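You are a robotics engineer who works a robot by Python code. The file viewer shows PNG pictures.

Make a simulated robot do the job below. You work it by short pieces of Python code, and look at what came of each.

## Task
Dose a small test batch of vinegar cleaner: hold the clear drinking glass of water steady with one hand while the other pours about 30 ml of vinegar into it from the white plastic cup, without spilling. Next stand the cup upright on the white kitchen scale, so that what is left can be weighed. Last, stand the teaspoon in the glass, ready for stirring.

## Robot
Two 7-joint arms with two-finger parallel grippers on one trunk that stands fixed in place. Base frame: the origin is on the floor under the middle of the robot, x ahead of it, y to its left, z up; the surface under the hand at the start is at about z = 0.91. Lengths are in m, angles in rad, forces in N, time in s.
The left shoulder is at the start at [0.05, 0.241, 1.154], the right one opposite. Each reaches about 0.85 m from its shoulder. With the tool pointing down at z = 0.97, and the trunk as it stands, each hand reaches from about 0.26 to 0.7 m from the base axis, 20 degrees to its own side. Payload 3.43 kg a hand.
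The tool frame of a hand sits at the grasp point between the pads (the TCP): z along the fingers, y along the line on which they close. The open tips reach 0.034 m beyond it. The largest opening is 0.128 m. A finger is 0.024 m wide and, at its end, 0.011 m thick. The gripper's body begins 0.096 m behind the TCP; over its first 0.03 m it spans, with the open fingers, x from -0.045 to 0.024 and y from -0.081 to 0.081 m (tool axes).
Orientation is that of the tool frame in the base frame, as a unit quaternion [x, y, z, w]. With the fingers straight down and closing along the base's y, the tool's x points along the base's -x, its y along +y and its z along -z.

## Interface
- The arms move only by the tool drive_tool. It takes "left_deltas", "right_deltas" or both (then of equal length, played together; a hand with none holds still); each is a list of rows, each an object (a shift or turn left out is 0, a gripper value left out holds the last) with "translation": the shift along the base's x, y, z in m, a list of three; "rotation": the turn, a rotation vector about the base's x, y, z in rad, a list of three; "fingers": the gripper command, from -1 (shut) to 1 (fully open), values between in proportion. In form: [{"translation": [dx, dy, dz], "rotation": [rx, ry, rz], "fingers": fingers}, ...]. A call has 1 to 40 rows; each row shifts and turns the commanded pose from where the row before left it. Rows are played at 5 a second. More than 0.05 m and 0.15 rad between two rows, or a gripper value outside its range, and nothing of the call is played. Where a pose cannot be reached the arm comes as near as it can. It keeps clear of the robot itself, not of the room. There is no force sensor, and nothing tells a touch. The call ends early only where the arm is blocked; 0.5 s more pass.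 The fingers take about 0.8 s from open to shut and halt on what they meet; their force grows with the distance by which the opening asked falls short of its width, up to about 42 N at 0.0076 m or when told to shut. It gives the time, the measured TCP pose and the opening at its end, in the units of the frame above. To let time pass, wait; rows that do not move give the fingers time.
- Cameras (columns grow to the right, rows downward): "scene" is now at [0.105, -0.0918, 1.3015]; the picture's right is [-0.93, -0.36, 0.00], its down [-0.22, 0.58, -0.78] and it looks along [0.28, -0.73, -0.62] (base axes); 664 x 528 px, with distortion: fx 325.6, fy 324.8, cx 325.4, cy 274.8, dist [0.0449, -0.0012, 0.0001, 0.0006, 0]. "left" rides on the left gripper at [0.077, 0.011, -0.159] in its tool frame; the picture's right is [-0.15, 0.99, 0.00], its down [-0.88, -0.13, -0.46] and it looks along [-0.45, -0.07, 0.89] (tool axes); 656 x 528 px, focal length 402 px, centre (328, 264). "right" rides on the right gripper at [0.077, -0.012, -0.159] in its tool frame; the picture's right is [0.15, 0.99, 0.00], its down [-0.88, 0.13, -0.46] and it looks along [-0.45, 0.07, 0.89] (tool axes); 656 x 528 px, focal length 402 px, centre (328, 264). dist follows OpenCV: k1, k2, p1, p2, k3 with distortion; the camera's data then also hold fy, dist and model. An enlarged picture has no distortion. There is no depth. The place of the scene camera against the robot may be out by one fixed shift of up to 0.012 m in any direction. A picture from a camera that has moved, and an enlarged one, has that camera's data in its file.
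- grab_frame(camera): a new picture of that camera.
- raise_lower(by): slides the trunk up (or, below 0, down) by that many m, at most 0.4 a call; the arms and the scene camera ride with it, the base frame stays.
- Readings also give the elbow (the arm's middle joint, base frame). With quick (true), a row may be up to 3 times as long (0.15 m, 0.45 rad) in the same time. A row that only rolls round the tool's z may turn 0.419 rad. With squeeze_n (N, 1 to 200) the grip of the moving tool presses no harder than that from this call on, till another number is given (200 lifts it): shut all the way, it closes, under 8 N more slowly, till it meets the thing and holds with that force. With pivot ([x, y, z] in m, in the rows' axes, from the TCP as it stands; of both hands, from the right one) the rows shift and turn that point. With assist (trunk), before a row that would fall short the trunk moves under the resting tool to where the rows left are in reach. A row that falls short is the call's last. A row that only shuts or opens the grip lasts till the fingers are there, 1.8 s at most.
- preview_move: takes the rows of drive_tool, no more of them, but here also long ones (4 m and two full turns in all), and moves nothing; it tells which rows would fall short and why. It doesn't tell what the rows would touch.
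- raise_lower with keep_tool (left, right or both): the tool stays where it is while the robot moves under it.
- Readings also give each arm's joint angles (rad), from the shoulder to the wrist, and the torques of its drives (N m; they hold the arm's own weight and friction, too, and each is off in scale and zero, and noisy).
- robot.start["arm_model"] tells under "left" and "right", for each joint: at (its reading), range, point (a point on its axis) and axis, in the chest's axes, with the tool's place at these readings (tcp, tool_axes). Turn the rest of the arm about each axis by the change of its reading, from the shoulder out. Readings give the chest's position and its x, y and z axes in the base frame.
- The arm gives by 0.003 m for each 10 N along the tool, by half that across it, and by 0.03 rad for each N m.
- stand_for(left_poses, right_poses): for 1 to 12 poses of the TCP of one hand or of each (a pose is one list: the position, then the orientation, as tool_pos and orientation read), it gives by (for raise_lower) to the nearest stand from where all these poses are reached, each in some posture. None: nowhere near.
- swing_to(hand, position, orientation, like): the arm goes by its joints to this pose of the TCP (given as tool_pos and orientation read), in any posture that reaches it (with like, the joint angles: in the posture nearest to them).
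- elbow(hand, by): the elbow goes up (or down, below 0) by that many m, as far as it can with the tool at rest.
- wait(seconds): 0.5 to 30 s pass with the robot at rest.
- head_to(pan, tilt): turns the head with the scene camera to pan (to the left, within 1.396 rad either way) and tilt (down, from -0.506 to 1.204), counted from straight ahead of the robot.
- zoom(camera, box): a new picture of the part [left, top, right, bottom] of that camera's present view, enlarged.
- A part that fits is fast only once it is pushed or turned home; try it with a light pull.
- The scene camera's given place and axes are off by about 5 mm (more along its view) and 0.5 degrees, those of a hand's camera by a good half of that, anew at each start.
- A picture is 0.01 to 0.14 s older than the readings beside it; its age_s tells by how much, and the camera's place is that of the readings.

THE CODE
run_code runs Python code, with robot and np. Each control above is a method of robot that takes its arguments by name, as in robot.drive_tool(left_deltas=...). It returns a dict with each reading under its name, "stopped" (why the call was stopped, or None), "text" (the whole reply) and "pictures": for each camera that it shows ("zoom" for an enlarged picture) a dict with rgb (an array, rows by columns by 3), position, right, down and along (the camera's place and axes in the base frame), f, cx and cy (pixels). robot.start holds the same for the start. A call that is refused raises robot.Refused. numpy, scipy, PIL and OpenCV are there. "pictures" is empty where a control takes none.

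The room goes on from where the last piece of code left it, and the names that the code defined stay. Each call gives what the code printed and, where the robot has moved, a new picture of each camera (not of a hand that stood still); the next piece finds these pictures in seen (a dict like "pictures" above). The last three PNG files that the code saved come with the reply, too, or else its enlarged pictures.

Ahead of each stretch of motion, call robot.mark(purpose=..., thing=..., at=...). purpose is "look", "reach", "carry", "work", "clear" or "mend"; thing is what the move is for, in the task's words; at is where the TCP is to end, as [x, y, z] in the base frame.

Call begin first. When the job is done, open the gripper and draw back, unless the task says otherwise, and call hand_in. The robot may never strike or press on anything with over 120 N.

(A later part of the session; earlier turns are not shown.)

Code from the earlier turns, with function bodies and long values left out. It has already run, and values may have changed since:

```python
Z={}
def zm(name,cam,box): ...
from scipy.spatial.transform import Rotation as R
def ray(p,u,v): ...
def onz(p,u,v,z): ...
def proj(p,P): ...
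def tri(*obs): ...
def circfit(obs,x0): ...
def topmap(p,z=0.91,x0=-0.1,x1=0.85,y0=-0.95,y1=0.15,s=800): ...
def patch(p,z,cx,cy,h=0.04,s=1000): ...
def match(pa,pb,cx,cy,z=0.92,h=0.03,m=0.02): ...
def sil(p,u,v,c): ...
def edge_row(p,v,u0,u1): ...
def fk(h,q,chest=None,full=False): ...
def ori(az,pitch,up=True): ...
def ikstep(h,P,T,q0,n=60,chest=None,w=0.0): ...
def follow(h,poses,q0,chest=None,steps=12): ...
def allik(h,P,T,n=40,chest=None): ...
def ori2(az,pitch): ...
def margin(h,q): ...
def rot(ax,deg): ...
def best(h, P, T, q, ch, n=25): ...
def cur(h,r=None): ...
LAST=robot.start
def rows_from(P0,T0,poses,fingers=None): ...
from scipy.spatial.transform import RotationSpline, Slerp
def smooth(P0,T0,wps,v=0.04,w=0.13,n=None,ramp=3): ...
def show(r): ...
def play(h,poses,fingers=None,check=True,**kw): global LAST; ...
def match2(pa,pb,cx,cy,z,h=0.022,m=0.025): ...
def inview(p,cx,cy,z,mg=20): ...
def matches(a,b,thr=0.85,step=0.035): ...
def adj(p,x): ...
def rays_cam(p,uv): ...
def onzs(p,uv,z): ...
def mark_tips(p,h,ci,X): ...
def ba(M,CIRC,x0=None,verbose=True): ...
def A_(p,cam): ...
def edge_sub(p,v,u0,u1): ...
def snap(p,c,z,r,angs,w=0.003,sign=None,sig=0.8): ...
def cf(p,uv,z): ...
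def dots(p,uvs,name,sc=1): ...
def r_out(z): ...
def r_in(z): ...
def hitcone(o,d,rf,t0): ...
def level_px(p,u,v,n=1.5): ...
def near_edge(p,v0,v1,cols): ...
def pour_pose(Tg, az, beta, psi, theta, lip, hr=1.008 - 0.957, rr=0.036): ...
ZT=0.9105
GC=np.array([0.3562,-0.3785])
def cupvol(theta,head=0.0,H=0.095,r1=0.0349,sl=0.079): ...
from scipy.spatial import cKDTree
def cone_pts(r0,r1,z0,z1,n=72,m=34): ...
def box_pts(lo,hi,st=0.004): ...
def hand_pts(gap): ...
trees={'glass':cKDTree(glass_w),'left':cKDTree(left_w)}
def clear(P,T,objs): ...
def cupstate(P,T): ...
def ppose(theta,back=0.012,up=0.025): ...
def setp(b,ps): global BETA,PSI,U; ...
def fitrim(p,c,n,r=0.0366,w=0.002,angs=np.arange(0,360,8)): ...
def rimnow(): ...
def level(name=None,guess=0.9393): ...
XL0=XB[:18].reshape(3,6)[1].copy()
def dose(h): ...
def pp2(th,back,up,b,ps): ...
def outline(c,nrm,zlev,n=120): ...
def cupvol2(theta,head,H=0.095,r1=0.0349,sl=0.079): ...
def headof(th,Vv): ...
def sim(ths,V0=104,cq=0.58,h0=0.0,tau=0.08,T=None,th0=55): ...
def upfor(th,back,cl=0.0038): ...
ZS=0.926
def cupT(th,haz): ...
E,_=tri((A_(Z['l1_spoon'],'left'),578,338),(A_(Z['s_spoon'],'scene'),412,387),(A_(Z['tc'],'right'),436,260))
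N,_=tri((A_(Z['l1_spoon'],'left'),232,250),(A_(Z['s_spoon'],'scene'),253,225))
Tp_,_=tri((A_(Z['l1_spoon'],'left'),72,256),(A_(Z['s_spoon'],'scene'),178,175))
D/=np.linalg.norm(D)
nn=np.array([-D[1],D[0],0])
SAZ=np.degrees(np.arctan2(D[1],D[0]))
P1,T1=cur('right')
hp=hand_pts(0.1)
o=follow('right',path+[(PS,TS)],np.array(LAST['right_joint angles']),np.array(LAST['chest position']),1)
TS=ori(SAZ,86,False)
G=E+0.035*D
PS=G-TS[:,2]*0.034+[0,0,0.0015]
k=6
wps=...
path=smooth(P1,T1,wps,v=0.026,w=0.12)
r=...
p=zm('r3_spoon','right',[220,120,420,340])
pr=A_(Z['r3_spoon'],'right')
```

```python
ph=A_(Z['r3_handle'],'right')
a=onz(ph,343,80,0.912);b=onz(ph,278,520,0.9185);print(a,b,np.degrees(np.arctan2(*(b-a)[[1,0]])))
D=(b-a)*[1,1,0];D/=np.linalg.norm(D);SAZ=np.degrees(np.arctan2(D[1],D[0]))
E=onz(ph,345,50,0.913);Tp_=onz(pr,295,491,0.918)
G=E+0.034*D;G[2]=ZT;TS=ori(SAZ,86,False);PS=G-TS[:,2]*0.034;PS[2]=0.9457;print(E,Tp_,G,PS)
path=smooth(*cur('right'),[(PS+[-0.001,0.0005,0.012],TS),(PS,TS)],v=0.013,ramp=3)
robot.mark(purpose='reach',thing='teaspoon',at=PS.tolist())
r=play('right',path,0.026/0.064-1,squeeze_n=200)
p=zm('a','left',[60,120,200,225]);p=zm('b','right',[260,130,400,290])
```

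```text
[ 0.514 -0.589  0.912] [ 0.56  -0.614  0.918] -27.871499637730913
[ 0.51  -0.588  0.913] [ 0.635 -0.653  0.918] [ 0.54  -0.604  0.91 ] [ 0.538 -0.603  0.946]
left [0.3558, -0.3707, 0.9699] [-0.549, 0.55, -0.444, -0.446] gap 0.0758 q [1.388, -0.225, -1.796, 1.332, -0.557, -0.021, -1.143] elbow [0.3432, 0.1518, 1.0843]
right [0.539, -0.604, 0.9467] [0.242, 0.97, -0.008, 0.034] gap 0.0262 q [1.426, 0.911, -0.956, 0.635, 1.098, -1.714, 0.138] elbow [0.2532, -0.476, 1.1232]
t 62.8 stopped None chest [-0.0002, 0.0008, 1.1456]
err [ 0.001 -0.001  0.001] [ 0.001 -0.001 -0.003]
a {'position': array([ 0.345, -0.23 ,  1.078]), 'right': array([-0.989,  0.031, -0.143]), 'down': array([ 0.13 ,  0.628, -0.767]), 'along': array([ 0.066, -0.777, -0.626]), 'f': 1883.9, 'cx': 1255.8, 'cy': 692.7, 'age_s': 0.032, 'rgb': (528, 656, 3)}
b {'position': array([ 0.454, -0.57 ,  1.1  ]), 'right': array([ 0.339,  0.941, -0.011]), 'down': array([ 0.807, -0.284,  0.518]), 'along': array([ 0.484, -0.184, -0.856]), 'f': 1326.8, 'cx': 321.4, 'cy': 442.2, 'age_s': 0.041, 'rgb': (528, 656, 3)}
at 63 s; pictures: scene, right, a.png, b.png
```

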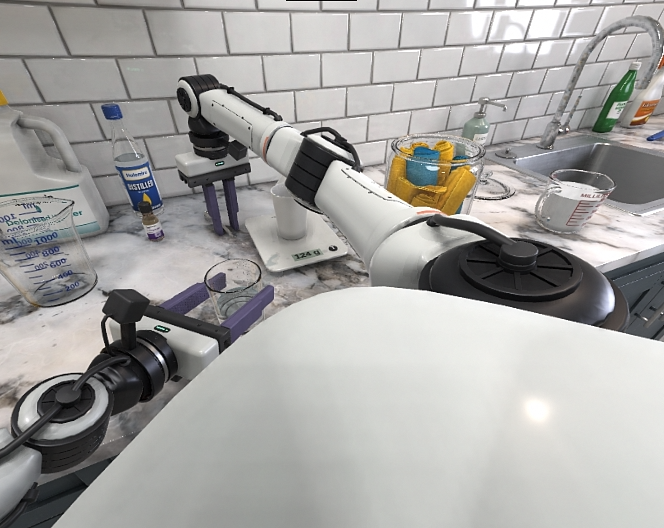

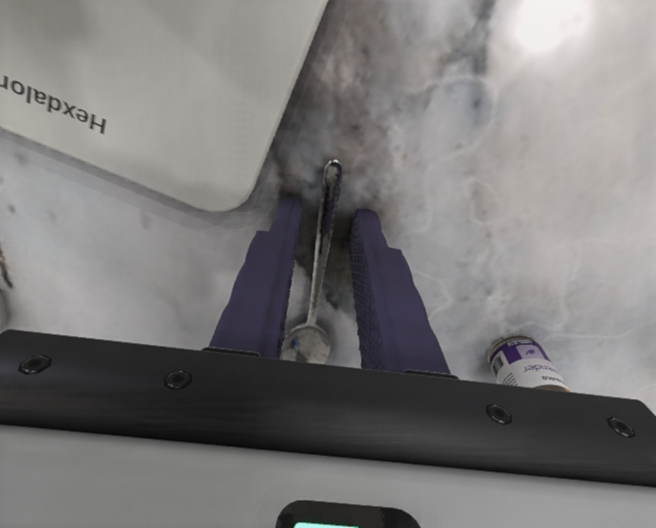

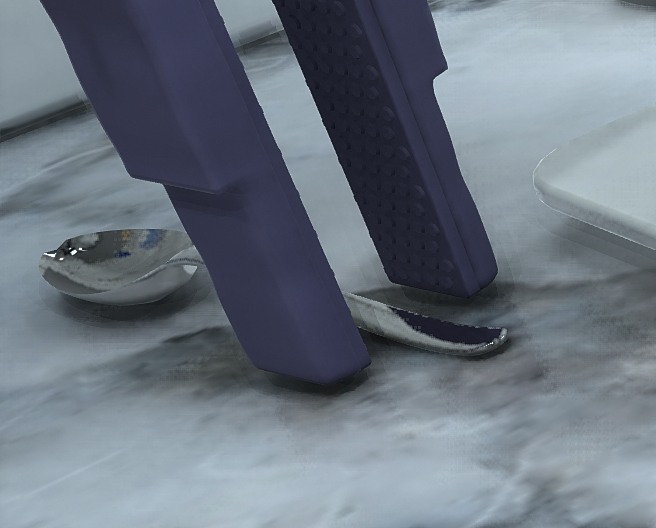

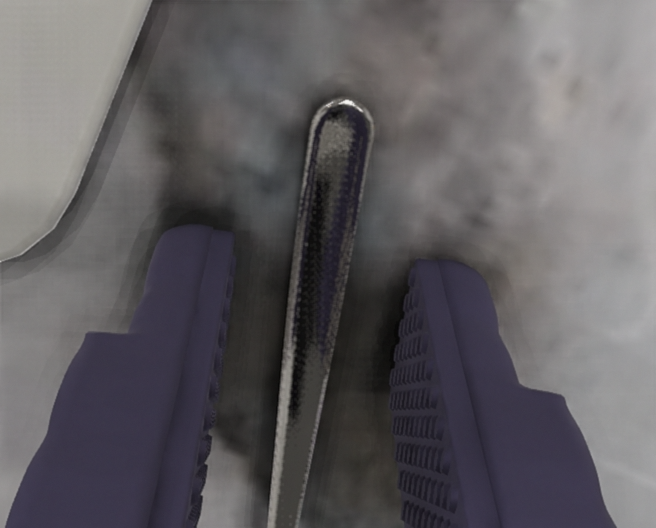

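```python
pa=A_(Z['a'],'left');pb=A_(Z['b'],'right')
print('corner',[np.round(x,4).tolist() for x in tri((pa,468,298),(pb,233,232))])
print('handle end',[np.round(x,4).tolist() for x in tri((pa,508,332),(pb,345,100))])
P,T=cur('right');print('model corner',(P+T@[0.012,-0.0131,0.034]).round(4).tolist())
Ln=robot.grab_frame(camera='left')['pictures']['left']
for c_ in ((0.5,-0.54),(0.52,-0.52),(0.48,-0.55),(0.55,-0.54)):
    print(match(A_(seen['right'],'right'),A_(Ln,'left'),*c_,z=0.9105,h=0.015,m=0.01)[::2][0],match(A_(seen['right'],'right'),A_(Ln,'left'),*c_,z=0.9105,h=0.015,m=0.01)[2].tolist())
```

```text
corner [[0.5239, -0.6106, 0.9112], [0.0011, 0.0011]]
handle end [[0.5092, -0.5882, 0.9127], [0.0002, 0.0002]]
model corner [0.5244, -0.611, 0.9119]
0.93 [0.5017, -0.5393, 0.9091]
0.95 [0.5214, -0.5192, 0.909]
0.79 [0.4811, -0.5495, 0.9092]
0.85 [0.5518, -0.5394, 0.9094]
at 63 s; pictures: none, as the robot has not moved
```

```python
P,T=cur('right');Pd=P+[0,0,-0.0021]
r=play('right',[(Pd,T),(Pd,T),(Pd,T)],[0.016/0.064-1,0.016/0.064-1,-1])
Psg,Tsg=cur('right')
if r['right_finger_gap']>0.0015:
    robot.mark(purpose='carry',thing='teaspoon',at=[0.36,-0.372,1.035])
    r=play('right',smooth(Psg,Tsg,[(Psg+[-0.008,0.006,0.04],Tsg)],v=0.014))
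p=zm('a','left',[20,40,220,225]);p=zm('b','right',[240,140,420,370])
```

```text
left [0.3558, -0.3707, 0.9699] [-0.549, 0.55, -0.444, -0.446] gap 0.0758 q [1.388, -0.225, -1.796, 1.332, -0.557, -0.021, -1.143] elbow [0.3435, 0.1517, 1.0872]
right [0.5381, -0.6034, 0.9449] [0.24, 0.97, -0.009, 0.036] gap 0.0071 q [1.417, 0.915, -0.953, 0.644, 1.1, -1.71, 0.134] elbow [0.2533, -0.4792, 1.1266]
t 63.8 stopped None chest [-0.0003, 0.0008, 1.1456]
err [-0.001  0.001  0.   ] [-0.003 -0.003  0.004]
left [0.3558, -0.3707, 0.9699] [-0.549, 0.55, -0.444, -0.446] gap 0.0758 q [1.408, -0.225, -1.798, 1.34, -0.546, -0.026, -1.133] elbow [0.3454, 0.1546, 1.0873]
right [0.5304, -0.597, 0.9853] [0.24, 0.97, -0.009, 0.036] gap 0.0071 q [1.536, 0.946, -1.058, 0.698, 1.161, -1.787, 0.171] elbow [0.2479, -0.482, 1.1418]
t 65.5 stopped None chest [0.0006, 0.0002, 1.1399]
err [0. 0. 0.] [-0. -0. -0.]
a {'position': array([ 0.345, -0.23 ,  1.078]), 'right': array([-0.989,  0.031, -0.143]), 'down': array([ 0.13 ,  0.628, -0.767]), 'along': array([ 0.066, -0.777, -0.625]), 'f': 1147.5, 'cx': 921.6, 'cy': 639.3, 'age_s': 0.035, 'rgb': (528, 656, 3)}
b {'position': array([ 0.448, -0.564,  1.137]), 'right': array([ 0.333,  0.943, -0.011]), 'down': array([ 0.809, -0.279,  0.518]), 'along': array([ 0.485, -0.181, -0.856]), 'f': 923.0, 'cx': 323.4, 'cy': 284.7, 'age_s': 0.044, 'rgb': (528, 656, 3)}
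at 65 s; pictures: scene, right, a.png, b.png
```

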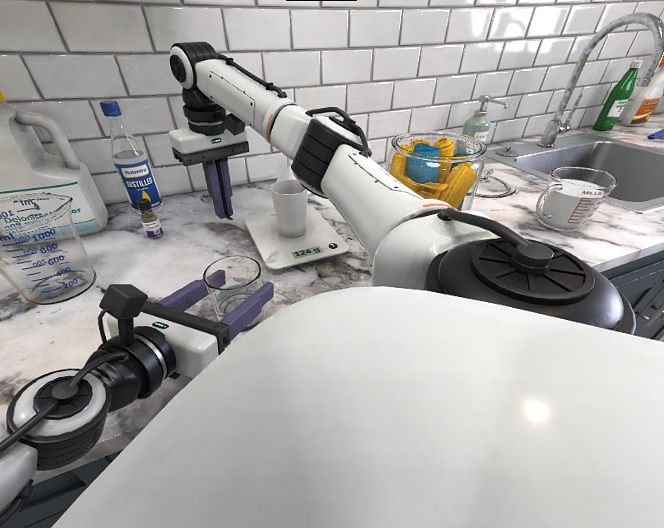

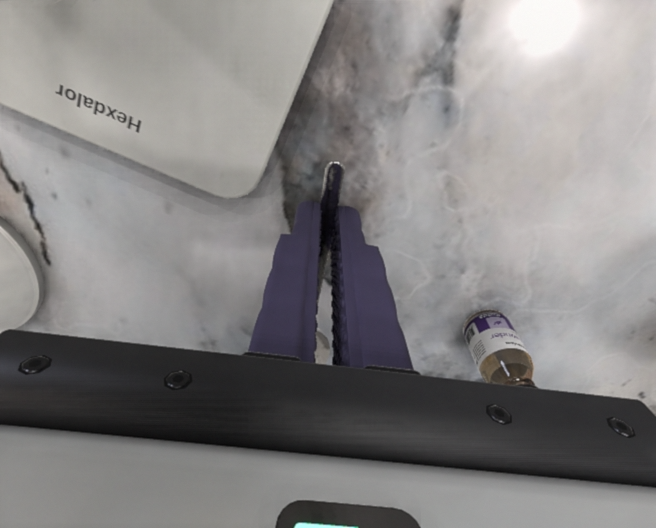

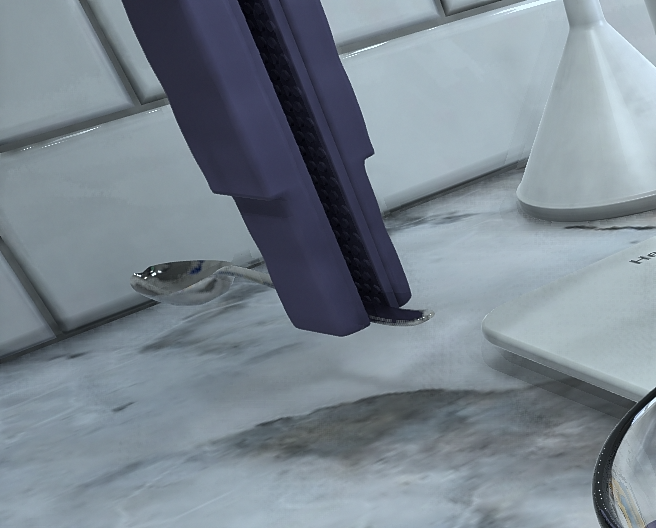

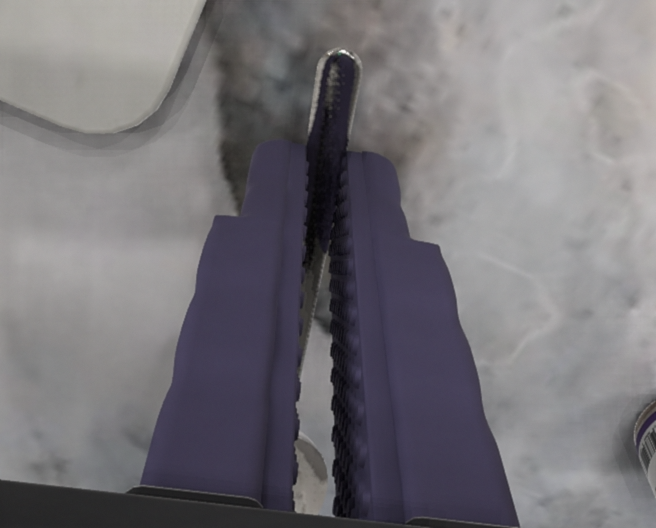

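```python
P1,T1=cur('right');pa=A_(Z['a'],'left');pb=A_(Z['b'],'right')
En,e=tri((pa,434,314),(pb,342,48));print('end',(En-P1)@T1,e,'was',(E-Psg)@Tsg)
be=onz(pb,328,478,0.922+0.040);print('bowl edge',(be-P1)@T1,'tip was',(Tp_-Psg)@Tsg)
yb=((be-P1)@T1)[1]-0.0135
o,d=ray(pa,131,280);ty=T1[:,1];tipw=o+d*((P1+ty*yb*1.2-o)@ty)/(d@ty);tip_t=(tipw-P1)@T1;end_t=(En-P1)@T1;print('tip',tip_t,np.linalg.norm(tip_t-end_t))
z=robot.zoom(camera='left',box=[255,255,425,385])['pictures']['zoom'];p=adj(z,XL0)
print('bottom edge',[round(level_px(p,u,v),4) for u,v in ((300,509),(400,503),(220,495))])
s_=np.linspace(0,1,50)[:,None];sp=end_t+(tip_t-end_t)*s_;sp[:,2]-=np.interp(s_[:,0],[0,0.1,0.62,1],[0,-0.002,0.008,0])
wd=np.interp(s_[:,0],[0,0.62,0.68,0.8,0.93,1],[0.005,0.002,0.009,0.0135,0.009,0.002])
spoon_t=np.vstack([sp+np.c_[0*wd,wd,0*wd],sp-np.c_[0*wd,wd,0*wd],sp+np.c_[0*wd,0*wd,wd*0.6]])
hand_s=hand_pts(0.008)
trees['lav']=cKDTree(cone_pts(0.016,0.016,ZT,0.99)+[0.665,-0.53,0])
q0=np.array(LAST['right_joint angles']);ch=np.array(LAST['chest position'])
def inspose(A,lean,ztip,off=0.02):
    u=np.array([np.cos(np.radians(A)),np.sin(np.radians(A)),0])
    a=(end_t-tip_t)/np.linalg.norm(end_t-tip_t);b=np.cross([0,0,1.],a);b/=np.linalg.norm(b)
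    aw=np.sin(np.radians(lean))*u+[0,0,np.cos(np.radians(lean))];bw=np.array([u[1],-u[0],0])
    T=np.c_[aw,bw,np.cross(aw,bw)]@np.c_[a,b,np.cross(a,b)].T
    return np.r_[GC,ztip]-off*u-T@tip_t,T
for A in (45,65,85):
    Pa,Ta=inspose(A,22,1.018,0.012);Pb,Tb=inspose(A,25,0.925)
    sl=Slerp([0,1],R.from_matrix([T1,Ta]))
    wps=[(np.array([0.49,-0.55,1.06]),sl(0.2).as_matrix()),(np.array([0.41,-0.465,1.135]),sl(0.65).as_matrix()),(Pa,Ta)]
    path=smooth(P1,T1,wps,v=0.03,w=0.12);full=path+smooth(Pa,Ta,[(Pb,Tb)],v=0.02)
    cl=[clear(P,T,{'sp':spoon_t,'hand':hand_s}) for P,T in full];o=follow('right',full,q0,ch,1)
    print(A,len(path),Pa,Pb,Tb[:,2],{k:min(c[k] for c in cl) for k in cl[0]},'\n  ',o[len(path)-1][0],o[-1][0],round(min(margin('right',q) for q,_ in o),2),round(max(e for _,e in o),3),fk('right',o[-1][0],ch,True)[2][3],robot.preview_move(right_deltas=rows_from(P1,T1,full))['text'][:150])
```

```text
end [0.034 0.001 0.031] [0.0003867101469133357, 0.00038671014691323165] was [0.034 0.001 0.029]
bowl edge [-0.072  0.014  0.029] tip was [-0.107  0.001  0.035]
tip [-0.115  0.001  0.039] 0.1489477833407649
bottom edge [np.float64(0.9236), np.float64(0.922), np.float64(0.9247)]
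45 21 [ 0.357 -0.377  1.138] [ 0.355 -0.379  1.044] [ 0.625  0.625 -0.467] {'sp_z': 0.924, 'sp-glass': 0.016, 'sp-left': 0.021, 'sp-jar': inf, 'sp-cup': 0.064, 'sp-lav': 0.092, 'hand_z': 0.954, 'hand-glass': 0.019, 'hand-left': 0.037, 'hand-jar': 0.103, 'hand-cup': 0.07, 'hand-lav': 0.109} 
   [ 1.659  2.057 -1.279  2.09   2.498 -1.052  2.33 ] [ 1.63   2.113 -1.552  2.148  2.448 -0.915  2.112] 0.01 0.0 [-0.092 -0.517  1.132] every row is in reach
65 19 [ 0.356 -0.377  1.138] [ 0.355 -0.379  1.044] [ 0.374  0.801 -0.467] {'sp_z': 0.924, 'sp-glass': 0.016, 'sp-left': 0.022, 'sp-jar': inf, 'sp-cup': 0.071, 'sp-lav': 0.092, 'hand_z': 0.954, 'hand-glass': 0.019, 'hand-left': 0.036, 'hand-jar': 0.087, 'hand-cup': 0.063, 'hand-lav': 0.109} 
   [ 2.19   1.845 -1.715  1.819  2.516 -1.443  2.181] [ 2.112  1.93  -1.893  1.878  2.441 -1.341  1.975] 0.01 0.0 [-0.024 -0.538  1.087] every row is in reach
85 17 [ 0.356 -0.377  1.138] [ 0.356 -0.379  1.044] [ 0.077  0.881 -0.467] {'sp_z': 0.924, 'sp-glass': 0.016, 'sp-left': 0.024, 'sp-jar': inf, 'sp-cup': 0.078, 'sp-lav': 0.091, 'hand_z': 0.955, 'hand-glass': 0.019, 'hand-left': 0.037, 'hand-jar': 0.12, 'hand-cup': 0.069, 'hand-lav': 0.109} 
   [ 2.946  1.664 -2.531  1.557  2.63  -1.728  1.953] [ 2.818  1.788 -2.556  1.62   2.467 -1.679  1.808] 0.01 0.007 [ 0.049 -0.546  1.082] every row is in reach
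at 65 s; pictures: scene, 166_zoom.png
```

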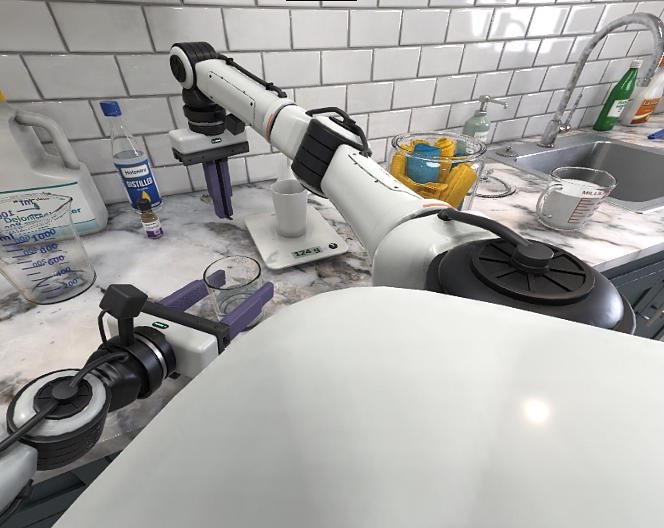

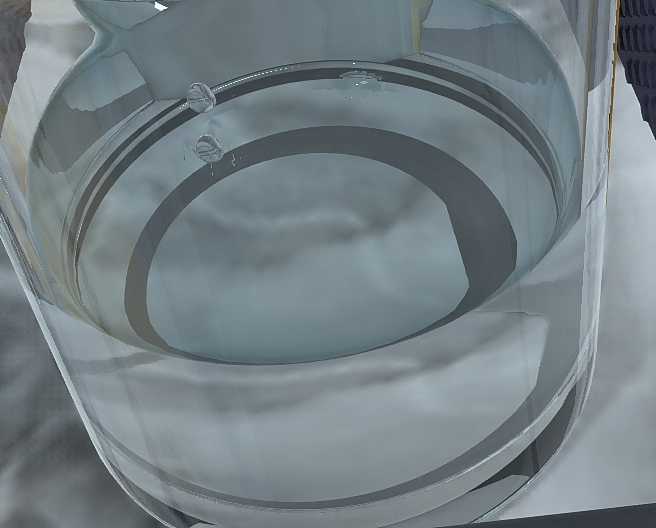

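```python
ts=np.linspace(0.3,0.6,3001);PP=o_=ray(pa,131,280)[0]+ts[:,None]*ray(pa,131,280)[1];Ls=np.linalg.norm(PP-En,axis=1);k=np.argmin(np.abs(Ls-0.1415)+1e3*(np.gradient(Ls)<0));print((PP[k]-P1)@T1,Ls[k])
tip_t=0.5*((PP[k]-P1)@T1)+0.5*np.array([-0.107,0.004,0.036]);print(tip_t)
A=52
Pa,Ta=inspose(A,22,1.016,0.010)
wps=[(np.array([0.485,-0.545,1.05]),ori(118,90)),(np.array([0.405,-0.45,1.12]),ori(72,62)),(Pa,Ta)]
path=smooth(P1,T1,wps,v=0.03,w=0.125)
sp=end_t+(tip_t-end_t)*s_;spoon_t=np.vstack([sp+np.c_[0*wd,wd,0*wd],sp-np.c_[0*wd,wd,0*wd],sp+np.c_[0*wd,0*wd,wd*0.6],sp-[0,0,0.008]])
cl=[clear(P,T,{'sp':spoon_t,'hand':hand_s}) for P,T in path];o=follow('right',path,q0,ch,1);mn={k:min(c[k] for c in cl) for k in cl[0]}
print(len(path),mn,[round(margin('right',q),2) for q,_ in o])
if min(mn['sp-glass'],mn['sp-cup'],mn['hand-cup'],mn['hand-left'])>0.011:
    robot.mark(purpose='carry',thing='teaspoon',at=inspose(A,25,0.925)[0].tolist())
    r=play('right',path)
    p=zm('a','left',[170,0,450,280]);p=zm('b','scene',[170,150,310,330])
```

```text
[-0.107  0.005  0.036] 0.14151262215492677
[-0.107  0.004  0.036]
22 {'sp_z': 0.95, 'sp-glass': 0.017, 'sp-left': 0.047, 'sp-jar': inf, 'sp-cup': 0.036, 'sp-lav': 0.09, 'hand_z': 0.953, 'hand-glass': 0.087, 'hand-left': 0.093, 'hand-jar': 0.125, 'hand-cup': 0.069, 'hand-lav': 0.108} [0.21, 0.18, 0.13, 0.08, 0.03, 0.01, 0.01, 0.01, 0.01, 0.01, 0.01, 0.02, 0.04, 0.08, 0.16, 0.27, 0.39, 0.51, 0.46, 0.41, 0.38, 0.37]
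left [0.3558, -0.3706, 0.9699] [-0.549, 0.55, -0.444, -0.446] gap 0.0758 q [1.419, -0.225, -1.799, 1.344, -0.541, -0.028, -1.127] elbow [0.3437, 0.1536, 1.0846]
right [0.356, -0.3756, 1.1285] [0.758, 0.358, 0.487, -0.246] gap 0.0071 q [1.841, 1.99, -1.447, 2.005, 2.506, -1.178, 2.274] elbow [-0.0568, -0.5299, 1.1063]
t 70.2 stopped None chest [-0.0003, 0.0006, 1.1373]
err [ 0.001  0.002 -0.   ] [ 0.001 -0.001  0.001]
a {'position': array([ 0.345, -0.23 ,  1.078]), 'right': array([-0.989,  0.031, -0.143]), 'down': array([ 0.13 ,  0.628, -0.767]), 'along': array([ 0.066, -0.777, -0.626]), 'f': 758.2, 'cx': 361.9, 'cy': 497.8, 'age_s': 0.023, 'rgb': (528, 656, 3)}
b {'position': array([ 0.105, -0.092,  1.284]), 'right': array([-0.934, -0.356,  0.   ]), 'down': array([-0.221,  0.581, -0.784]), 'along': array([ 0.279, -0.732, -0.621]), 'f': 949.5, 'cx': 578.7, 'cy': 362.2, 'age_s': 0.043, 'rgb': (524, 664, 3)}
at 70 s; pictures: scene, right, a.png, b.png
```

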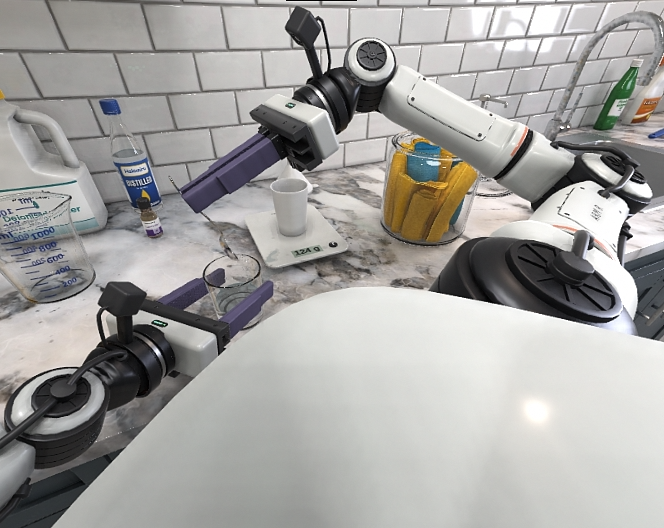

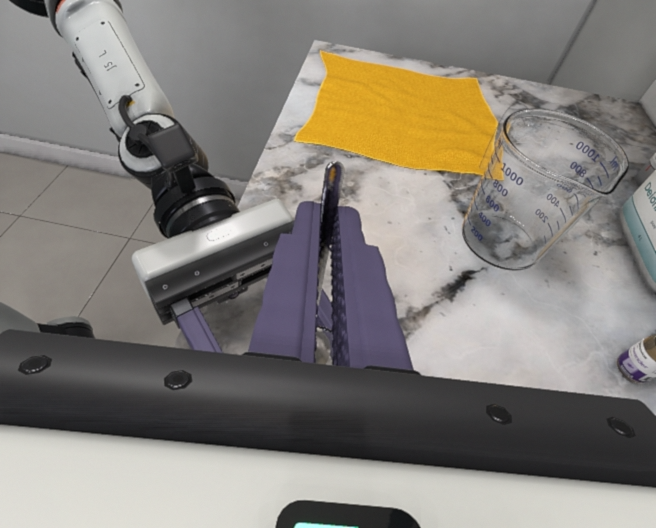

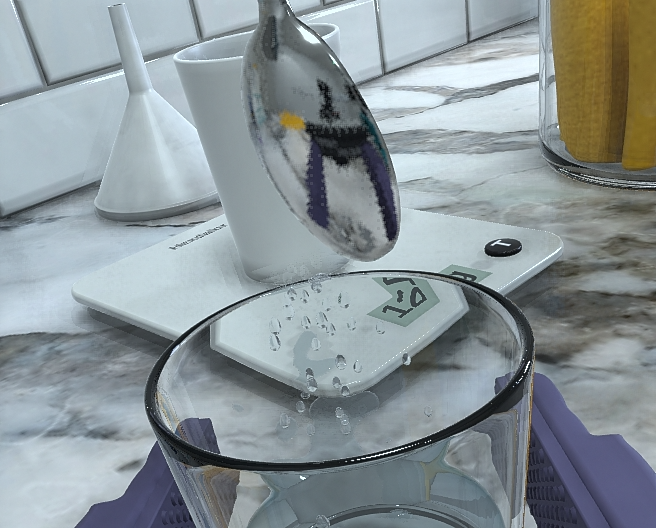

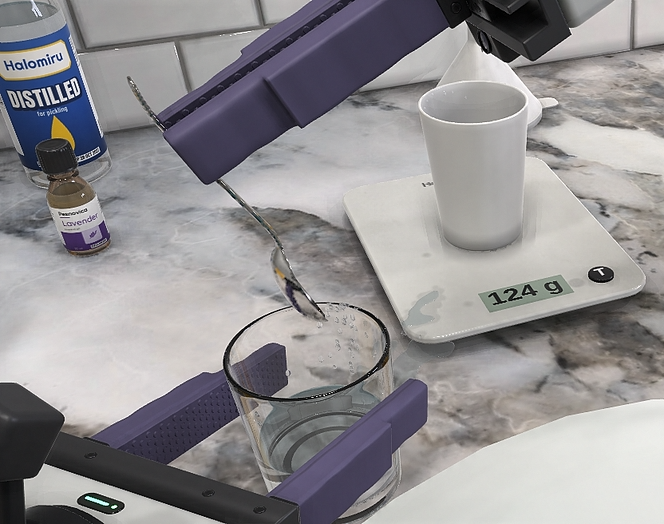

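```python
P1,T1=cur('right');pa=A_(Z['a'],'left');pb=A_(Z['b'],'scene')
tw,e=tri((pa,378,260),(pb,324,319));pred=P1+T1@tip_t;print(tw,e,'pred',pred,proj(pa,pred),proj(pb,pred))
if np.linalg.norm(tw-pred)<0.007:
    tip_t=((0.5*tw+0.5*pred)-P1)@T1
    Pb,Tb=inspose(A,25,0.9255,0.018)
    path=smooth(P1,T1,[(Pb,Tb)],v=0.016,ramp=3)
    cl=[clear(P,T,{'sp':spoon_t,'hand':hand_s}) for P,T in path];print({k:min(c[k] for c in cl) for k in cl[0]},clear(Pb,Tb,{'h':hand_pts(0.025)}))
    r=play('right',path)
    p=zm('a','left',[200,135,440,400]);p=zm('b','scene',[180,225,300,340])
    pa=A_(Z['a'],'left');P,T=cur('right');print(P+T@tip_t)
```

```text
[ 0.346 -0.384  1.016] [0.00035428040119866197, 0.0003542804011987165] pred [ 0.351 -0.385  1.016] [[355.232 264.43 ]] [[317.046 318.543]]
{'sp_z': 0.925, 'sp-glass': 0.012, 'sp-left': 0.026, 'sp-jar': inf, 'sp-cup': inf, 'sp-lav': inf, 'hand_z': 1.011, 'hand-glass': 0.013, 'hand-left': 0.03, 'hand-jar': 0.085, 'hand-cup': 0.071, 'hand-lav': inf} {'h_z': 1.011, 'h-glass': 0.01, 'h-left': 0.029, 'h-jar': 0.085, 'h-cup': 0.071, 'h-lav': inf}
left [0.3558, -0.3707, 0.9699] [-0.549, 0.55, -0.444, -0.446] gap 0.0758 q [1.426, -0.225, -1.801, 1.347, -0.536, -0.03, -1.124] elbow [0.3437, 0.1536, 1.0846]
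right [0.3547, -0.3801, 1.0363] [0.767, 0.366, 0.472, -0.234] gap 0.0071 q [1.78, 2.054, -1.669, 2.046, 2.471, -1.061, 2.035] elbow [-0.0722, -0.5272, 1.1086]
t 72.3 stopped None chest [0.0001, 0.0005, 1.1348]
err [ 0.    -0.001 -0.001] [ 0.001  0.001 -0.003]
a {'position': array([ 0.345, -0.23 ,  1.078]), 'right': array([-0.989,  0.031, -0.143]), 'down': array([ 0.13 ,  0.628, -0.767]), 'along': array([ 0.066, -0.777, -0.626]), 'f': 801.1, 'cx': 343.9, 'cy': 257.0, 'age_s': 0.025, 'rgb': (528, 656, 3)}
b {'position': array([ 0.105, -0.092,  1.282]), 'right': array([-0.934, -0.356,  0.   ]), 'down': array([-0.221,  0.581, -0.783]), 'along': array([ 0.279, -0.732, -0.621]), 'f': 1480.7, 'cx': 717.5, 'cy': 226.8, 'age_s': 0.046, 'rgb': (524, 664, 3)}
[ 0.345 -0.394  0.925]
at 72 s; pictures: scene, right, a.png, b.png
```

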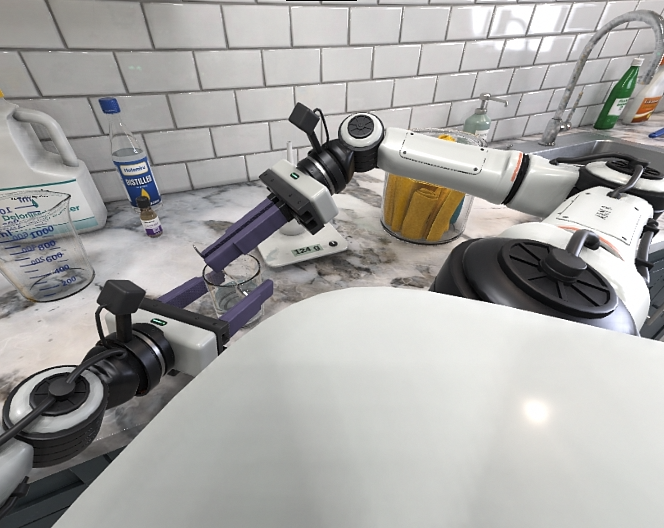

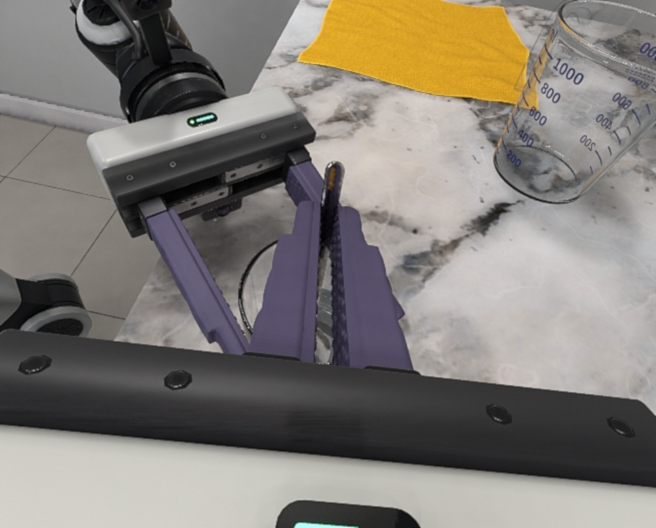

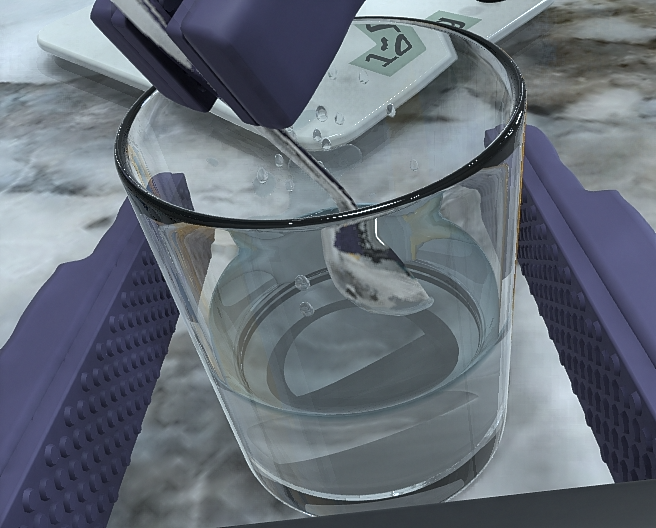

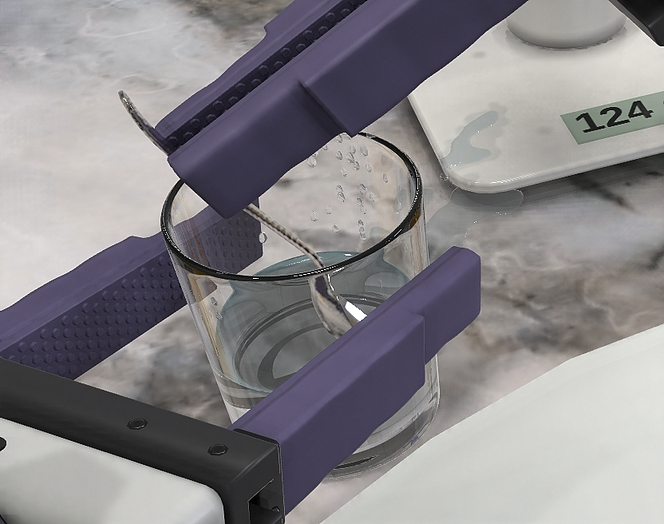

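```python
P1,T1=cur('right');Pd=P1+[0,0,-0.002]
Pr=Pd-T1[:,2]*0.085+[0,0,0.065]
back=smooth(Pd,T1,[(Pd-T1[:,2]*0.03+[0,0,0.012],T1),(Pr,T1)],v=0.026)
cl=[clear(P,T,{'hand':hand_pts(0.03)}) for P,T in back];print({k:min(c[k] for c in cl) for k in cl[0]})
robot.mark(purpose='clear',thing='teaspoon',at=Pr.tolist())
path=[(Pd,T1)]*4+back;f=[-1]+[0.028/0.064-1]*3+list(np.interp(np.arange(len(back)),[0,3,len(back)-1],[0.028,0.028,0.1])/0.064-1)
r=play('right',path,f)
p=zm('a','left',[130,60,460,400]);p=zm('b','scene',[170,215,300,340])
```

```text
{'hand_z': 1.011, 'hand-glass': 0.01, 'hand-left': 0.03, 'hand-jar': 0.07, 'hand-cup': 0.07, 'hand-lav': inf}
left [0.3557, -0.3708, 0.9699] [-0.549, 0.55, -0.444, -0.446] gap 0.0758 q [1.417, -0.225, -1.799, 1.344, -0.541, -0.028, -1.129] elbow [0.3437, 0.1536, 1.0846]
right [0.308, -0.4422, 1.1373] [0.767, 0.366, 0.471, -0.235] gap 0.0998 q [1.813, 2.073, -1.34, 1.841, 2.543, -1.442, 2.187] elbow [-0.0781, -0.5219, 1.1075]
t 75.6 stopped None chest [0.0006, -0.0, 1.1361]
err [ 0.    -0.002  0.   ] [0.001 0.002 0.001]
a {'position': array([ 0.345, -0.23 ,  1.078]), 'right': array([-0.989,  0.031, -0.143]), 'down': array([ 0.13 ,  0.628, -0.767]), 'along': array([ 0.066, -0.777, -0.626]), 'f': 624.4, 'cx': 379.2, 'cy': 316.8, 'age_s': 0.045, 'rgb': (528, 656, 3)}
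b {'position': array([ 0.105, -0.092,  1.285]), 'right': array([-0.934, -0.356,  0.   ]), 'down': array([-0.221,  0.581, -0.783]), 'along': array([ 0.279, -0.732, -0.621]), 'f': 1362.9, 'cx': 707.2, 'cy': 250.4, 'age_s': 0.032, 'rgb': (524, 664, 3)}
at 76 s; pictures: scene, right, a.png, b.png
```

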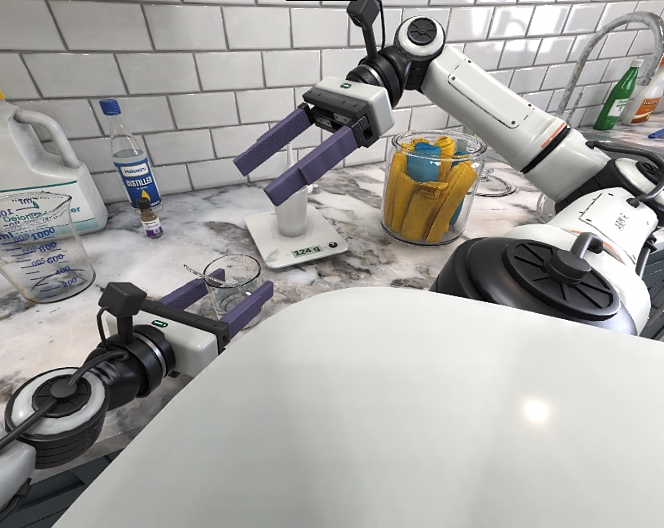

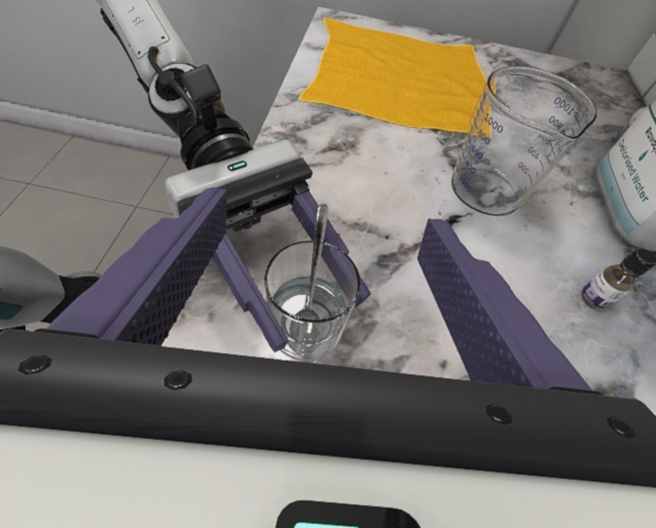

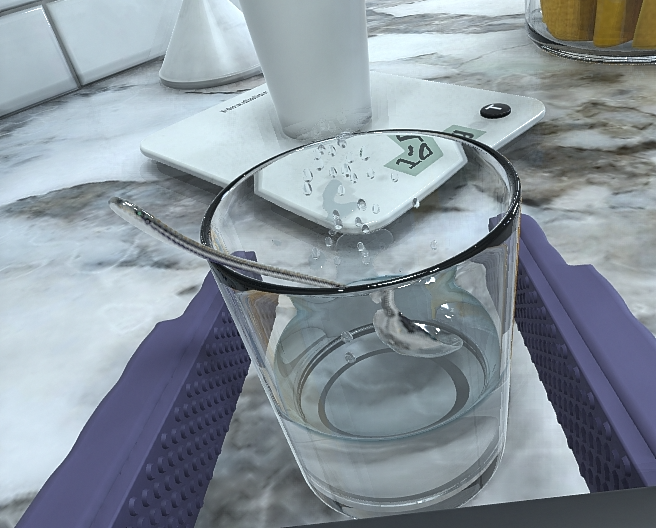

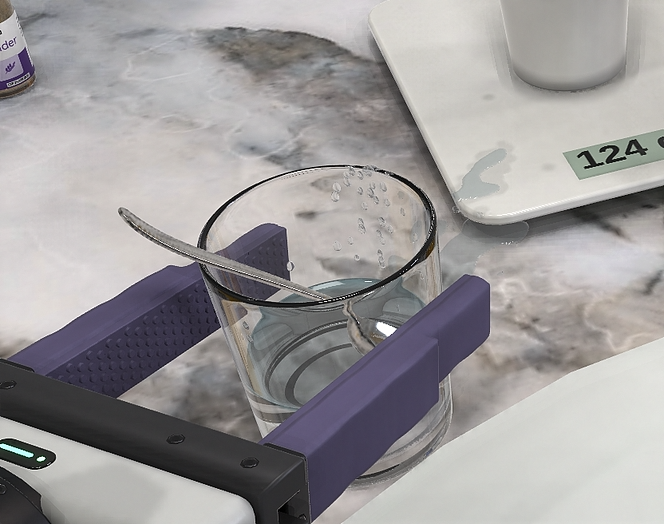

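```python
P1,T1=cur('left');Pr=P1-T1[:,2]*0.15+[0,0,0.035]
back=smooth(P1,T1,[(P1-T1[:,2]*0.09,T1),(Pr,T1)],v=0.026)
robot.mark(purpose='clear',thing='clear drinking glass',at=Pr.tolist())
r=play('left',[(P1,T1)]+back,1.0)
p=zm('a','left',[200,60,480,300]);p=zm('b','scene',[170,165,360,340])
```

```text
left [0.3561, -0.223, 1.0348] [0.55, -0.549, 0.445, 0.445] gap 0.1278 q [1.651, 0.251, -1.82, 1.894, -0.483, -0.068, -1.07] elbow [0.3519, 0.2984, 1.1548]
right [0.308, -0.442, 1.1374] [0.767, 0.366, 0.471, -0.235] gap 0.0998 q [1.813, 2.073, -1.34, 1.841, 2.543, -1.442, 2.187] elbow [-0.0781, -0.5219, 1.1075]
t 78.9 stopped None chest [0.0006, -0.0, 1.1361]
err [-0.     0.001 -0.001] [ 0.    -0.     0.004]
a {'position': array([ 0.346, -0.085,  1.143]), 'right': array([-0.99 ,  0.031, -0.142]), 'down': array([ 0.13 ,  0.628, -0.767]), 'along': array([ 0.065, -0.778, -0.625]), 'f': 884.5, 'cx': 301.6, 'cy': 448.8, 'age_s': 0.049, 'rgb': (528, 656, 3)}
b {'position': array([ 0.105, -0.092,  1.285]), 'right': array([-0.934, -0.356,  0.   ]), 'down': array([-0.221,  0.581, -0.784]), 'along': array([ 0.279, -0.732, -0.621]), 'f': 976.0, 'cx': 510.8, 'cy': 327.9, 'age_s': 0.036, 'rgb': (524, 664, 3)}
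at 79 s; pictures: scene, left, a.png, b.png
```

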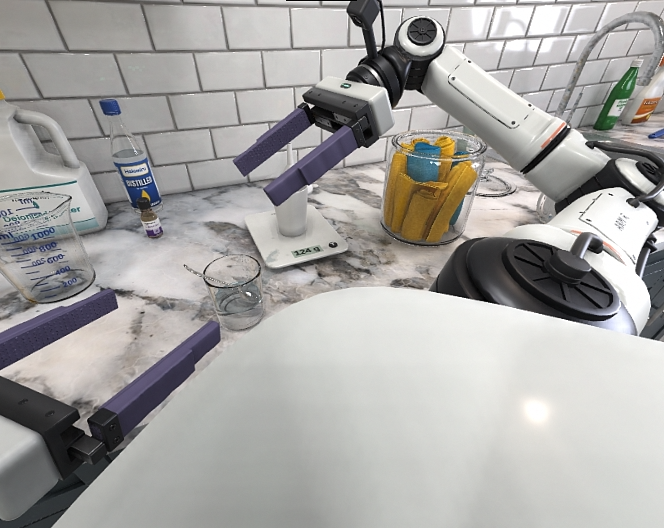

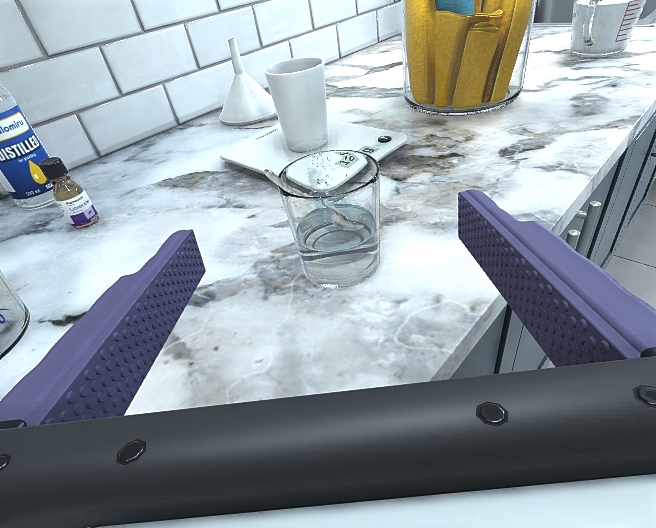

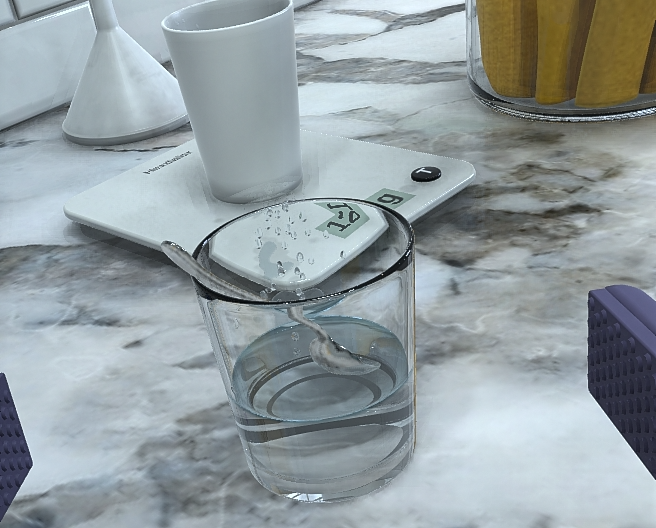

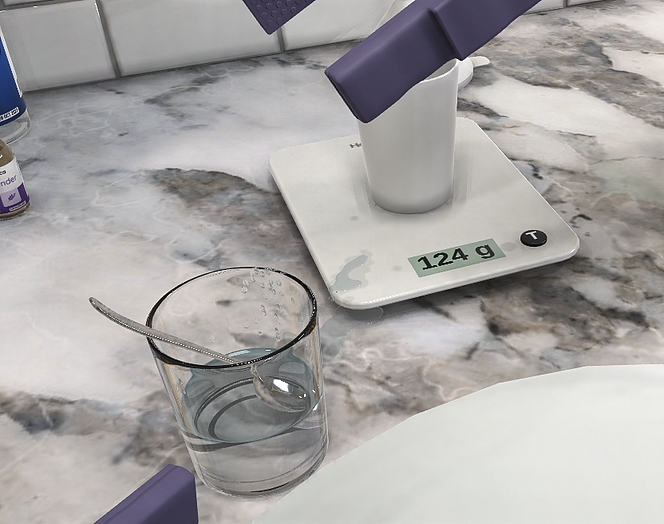

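Request:
hand_in()

```text
Handed in.
```

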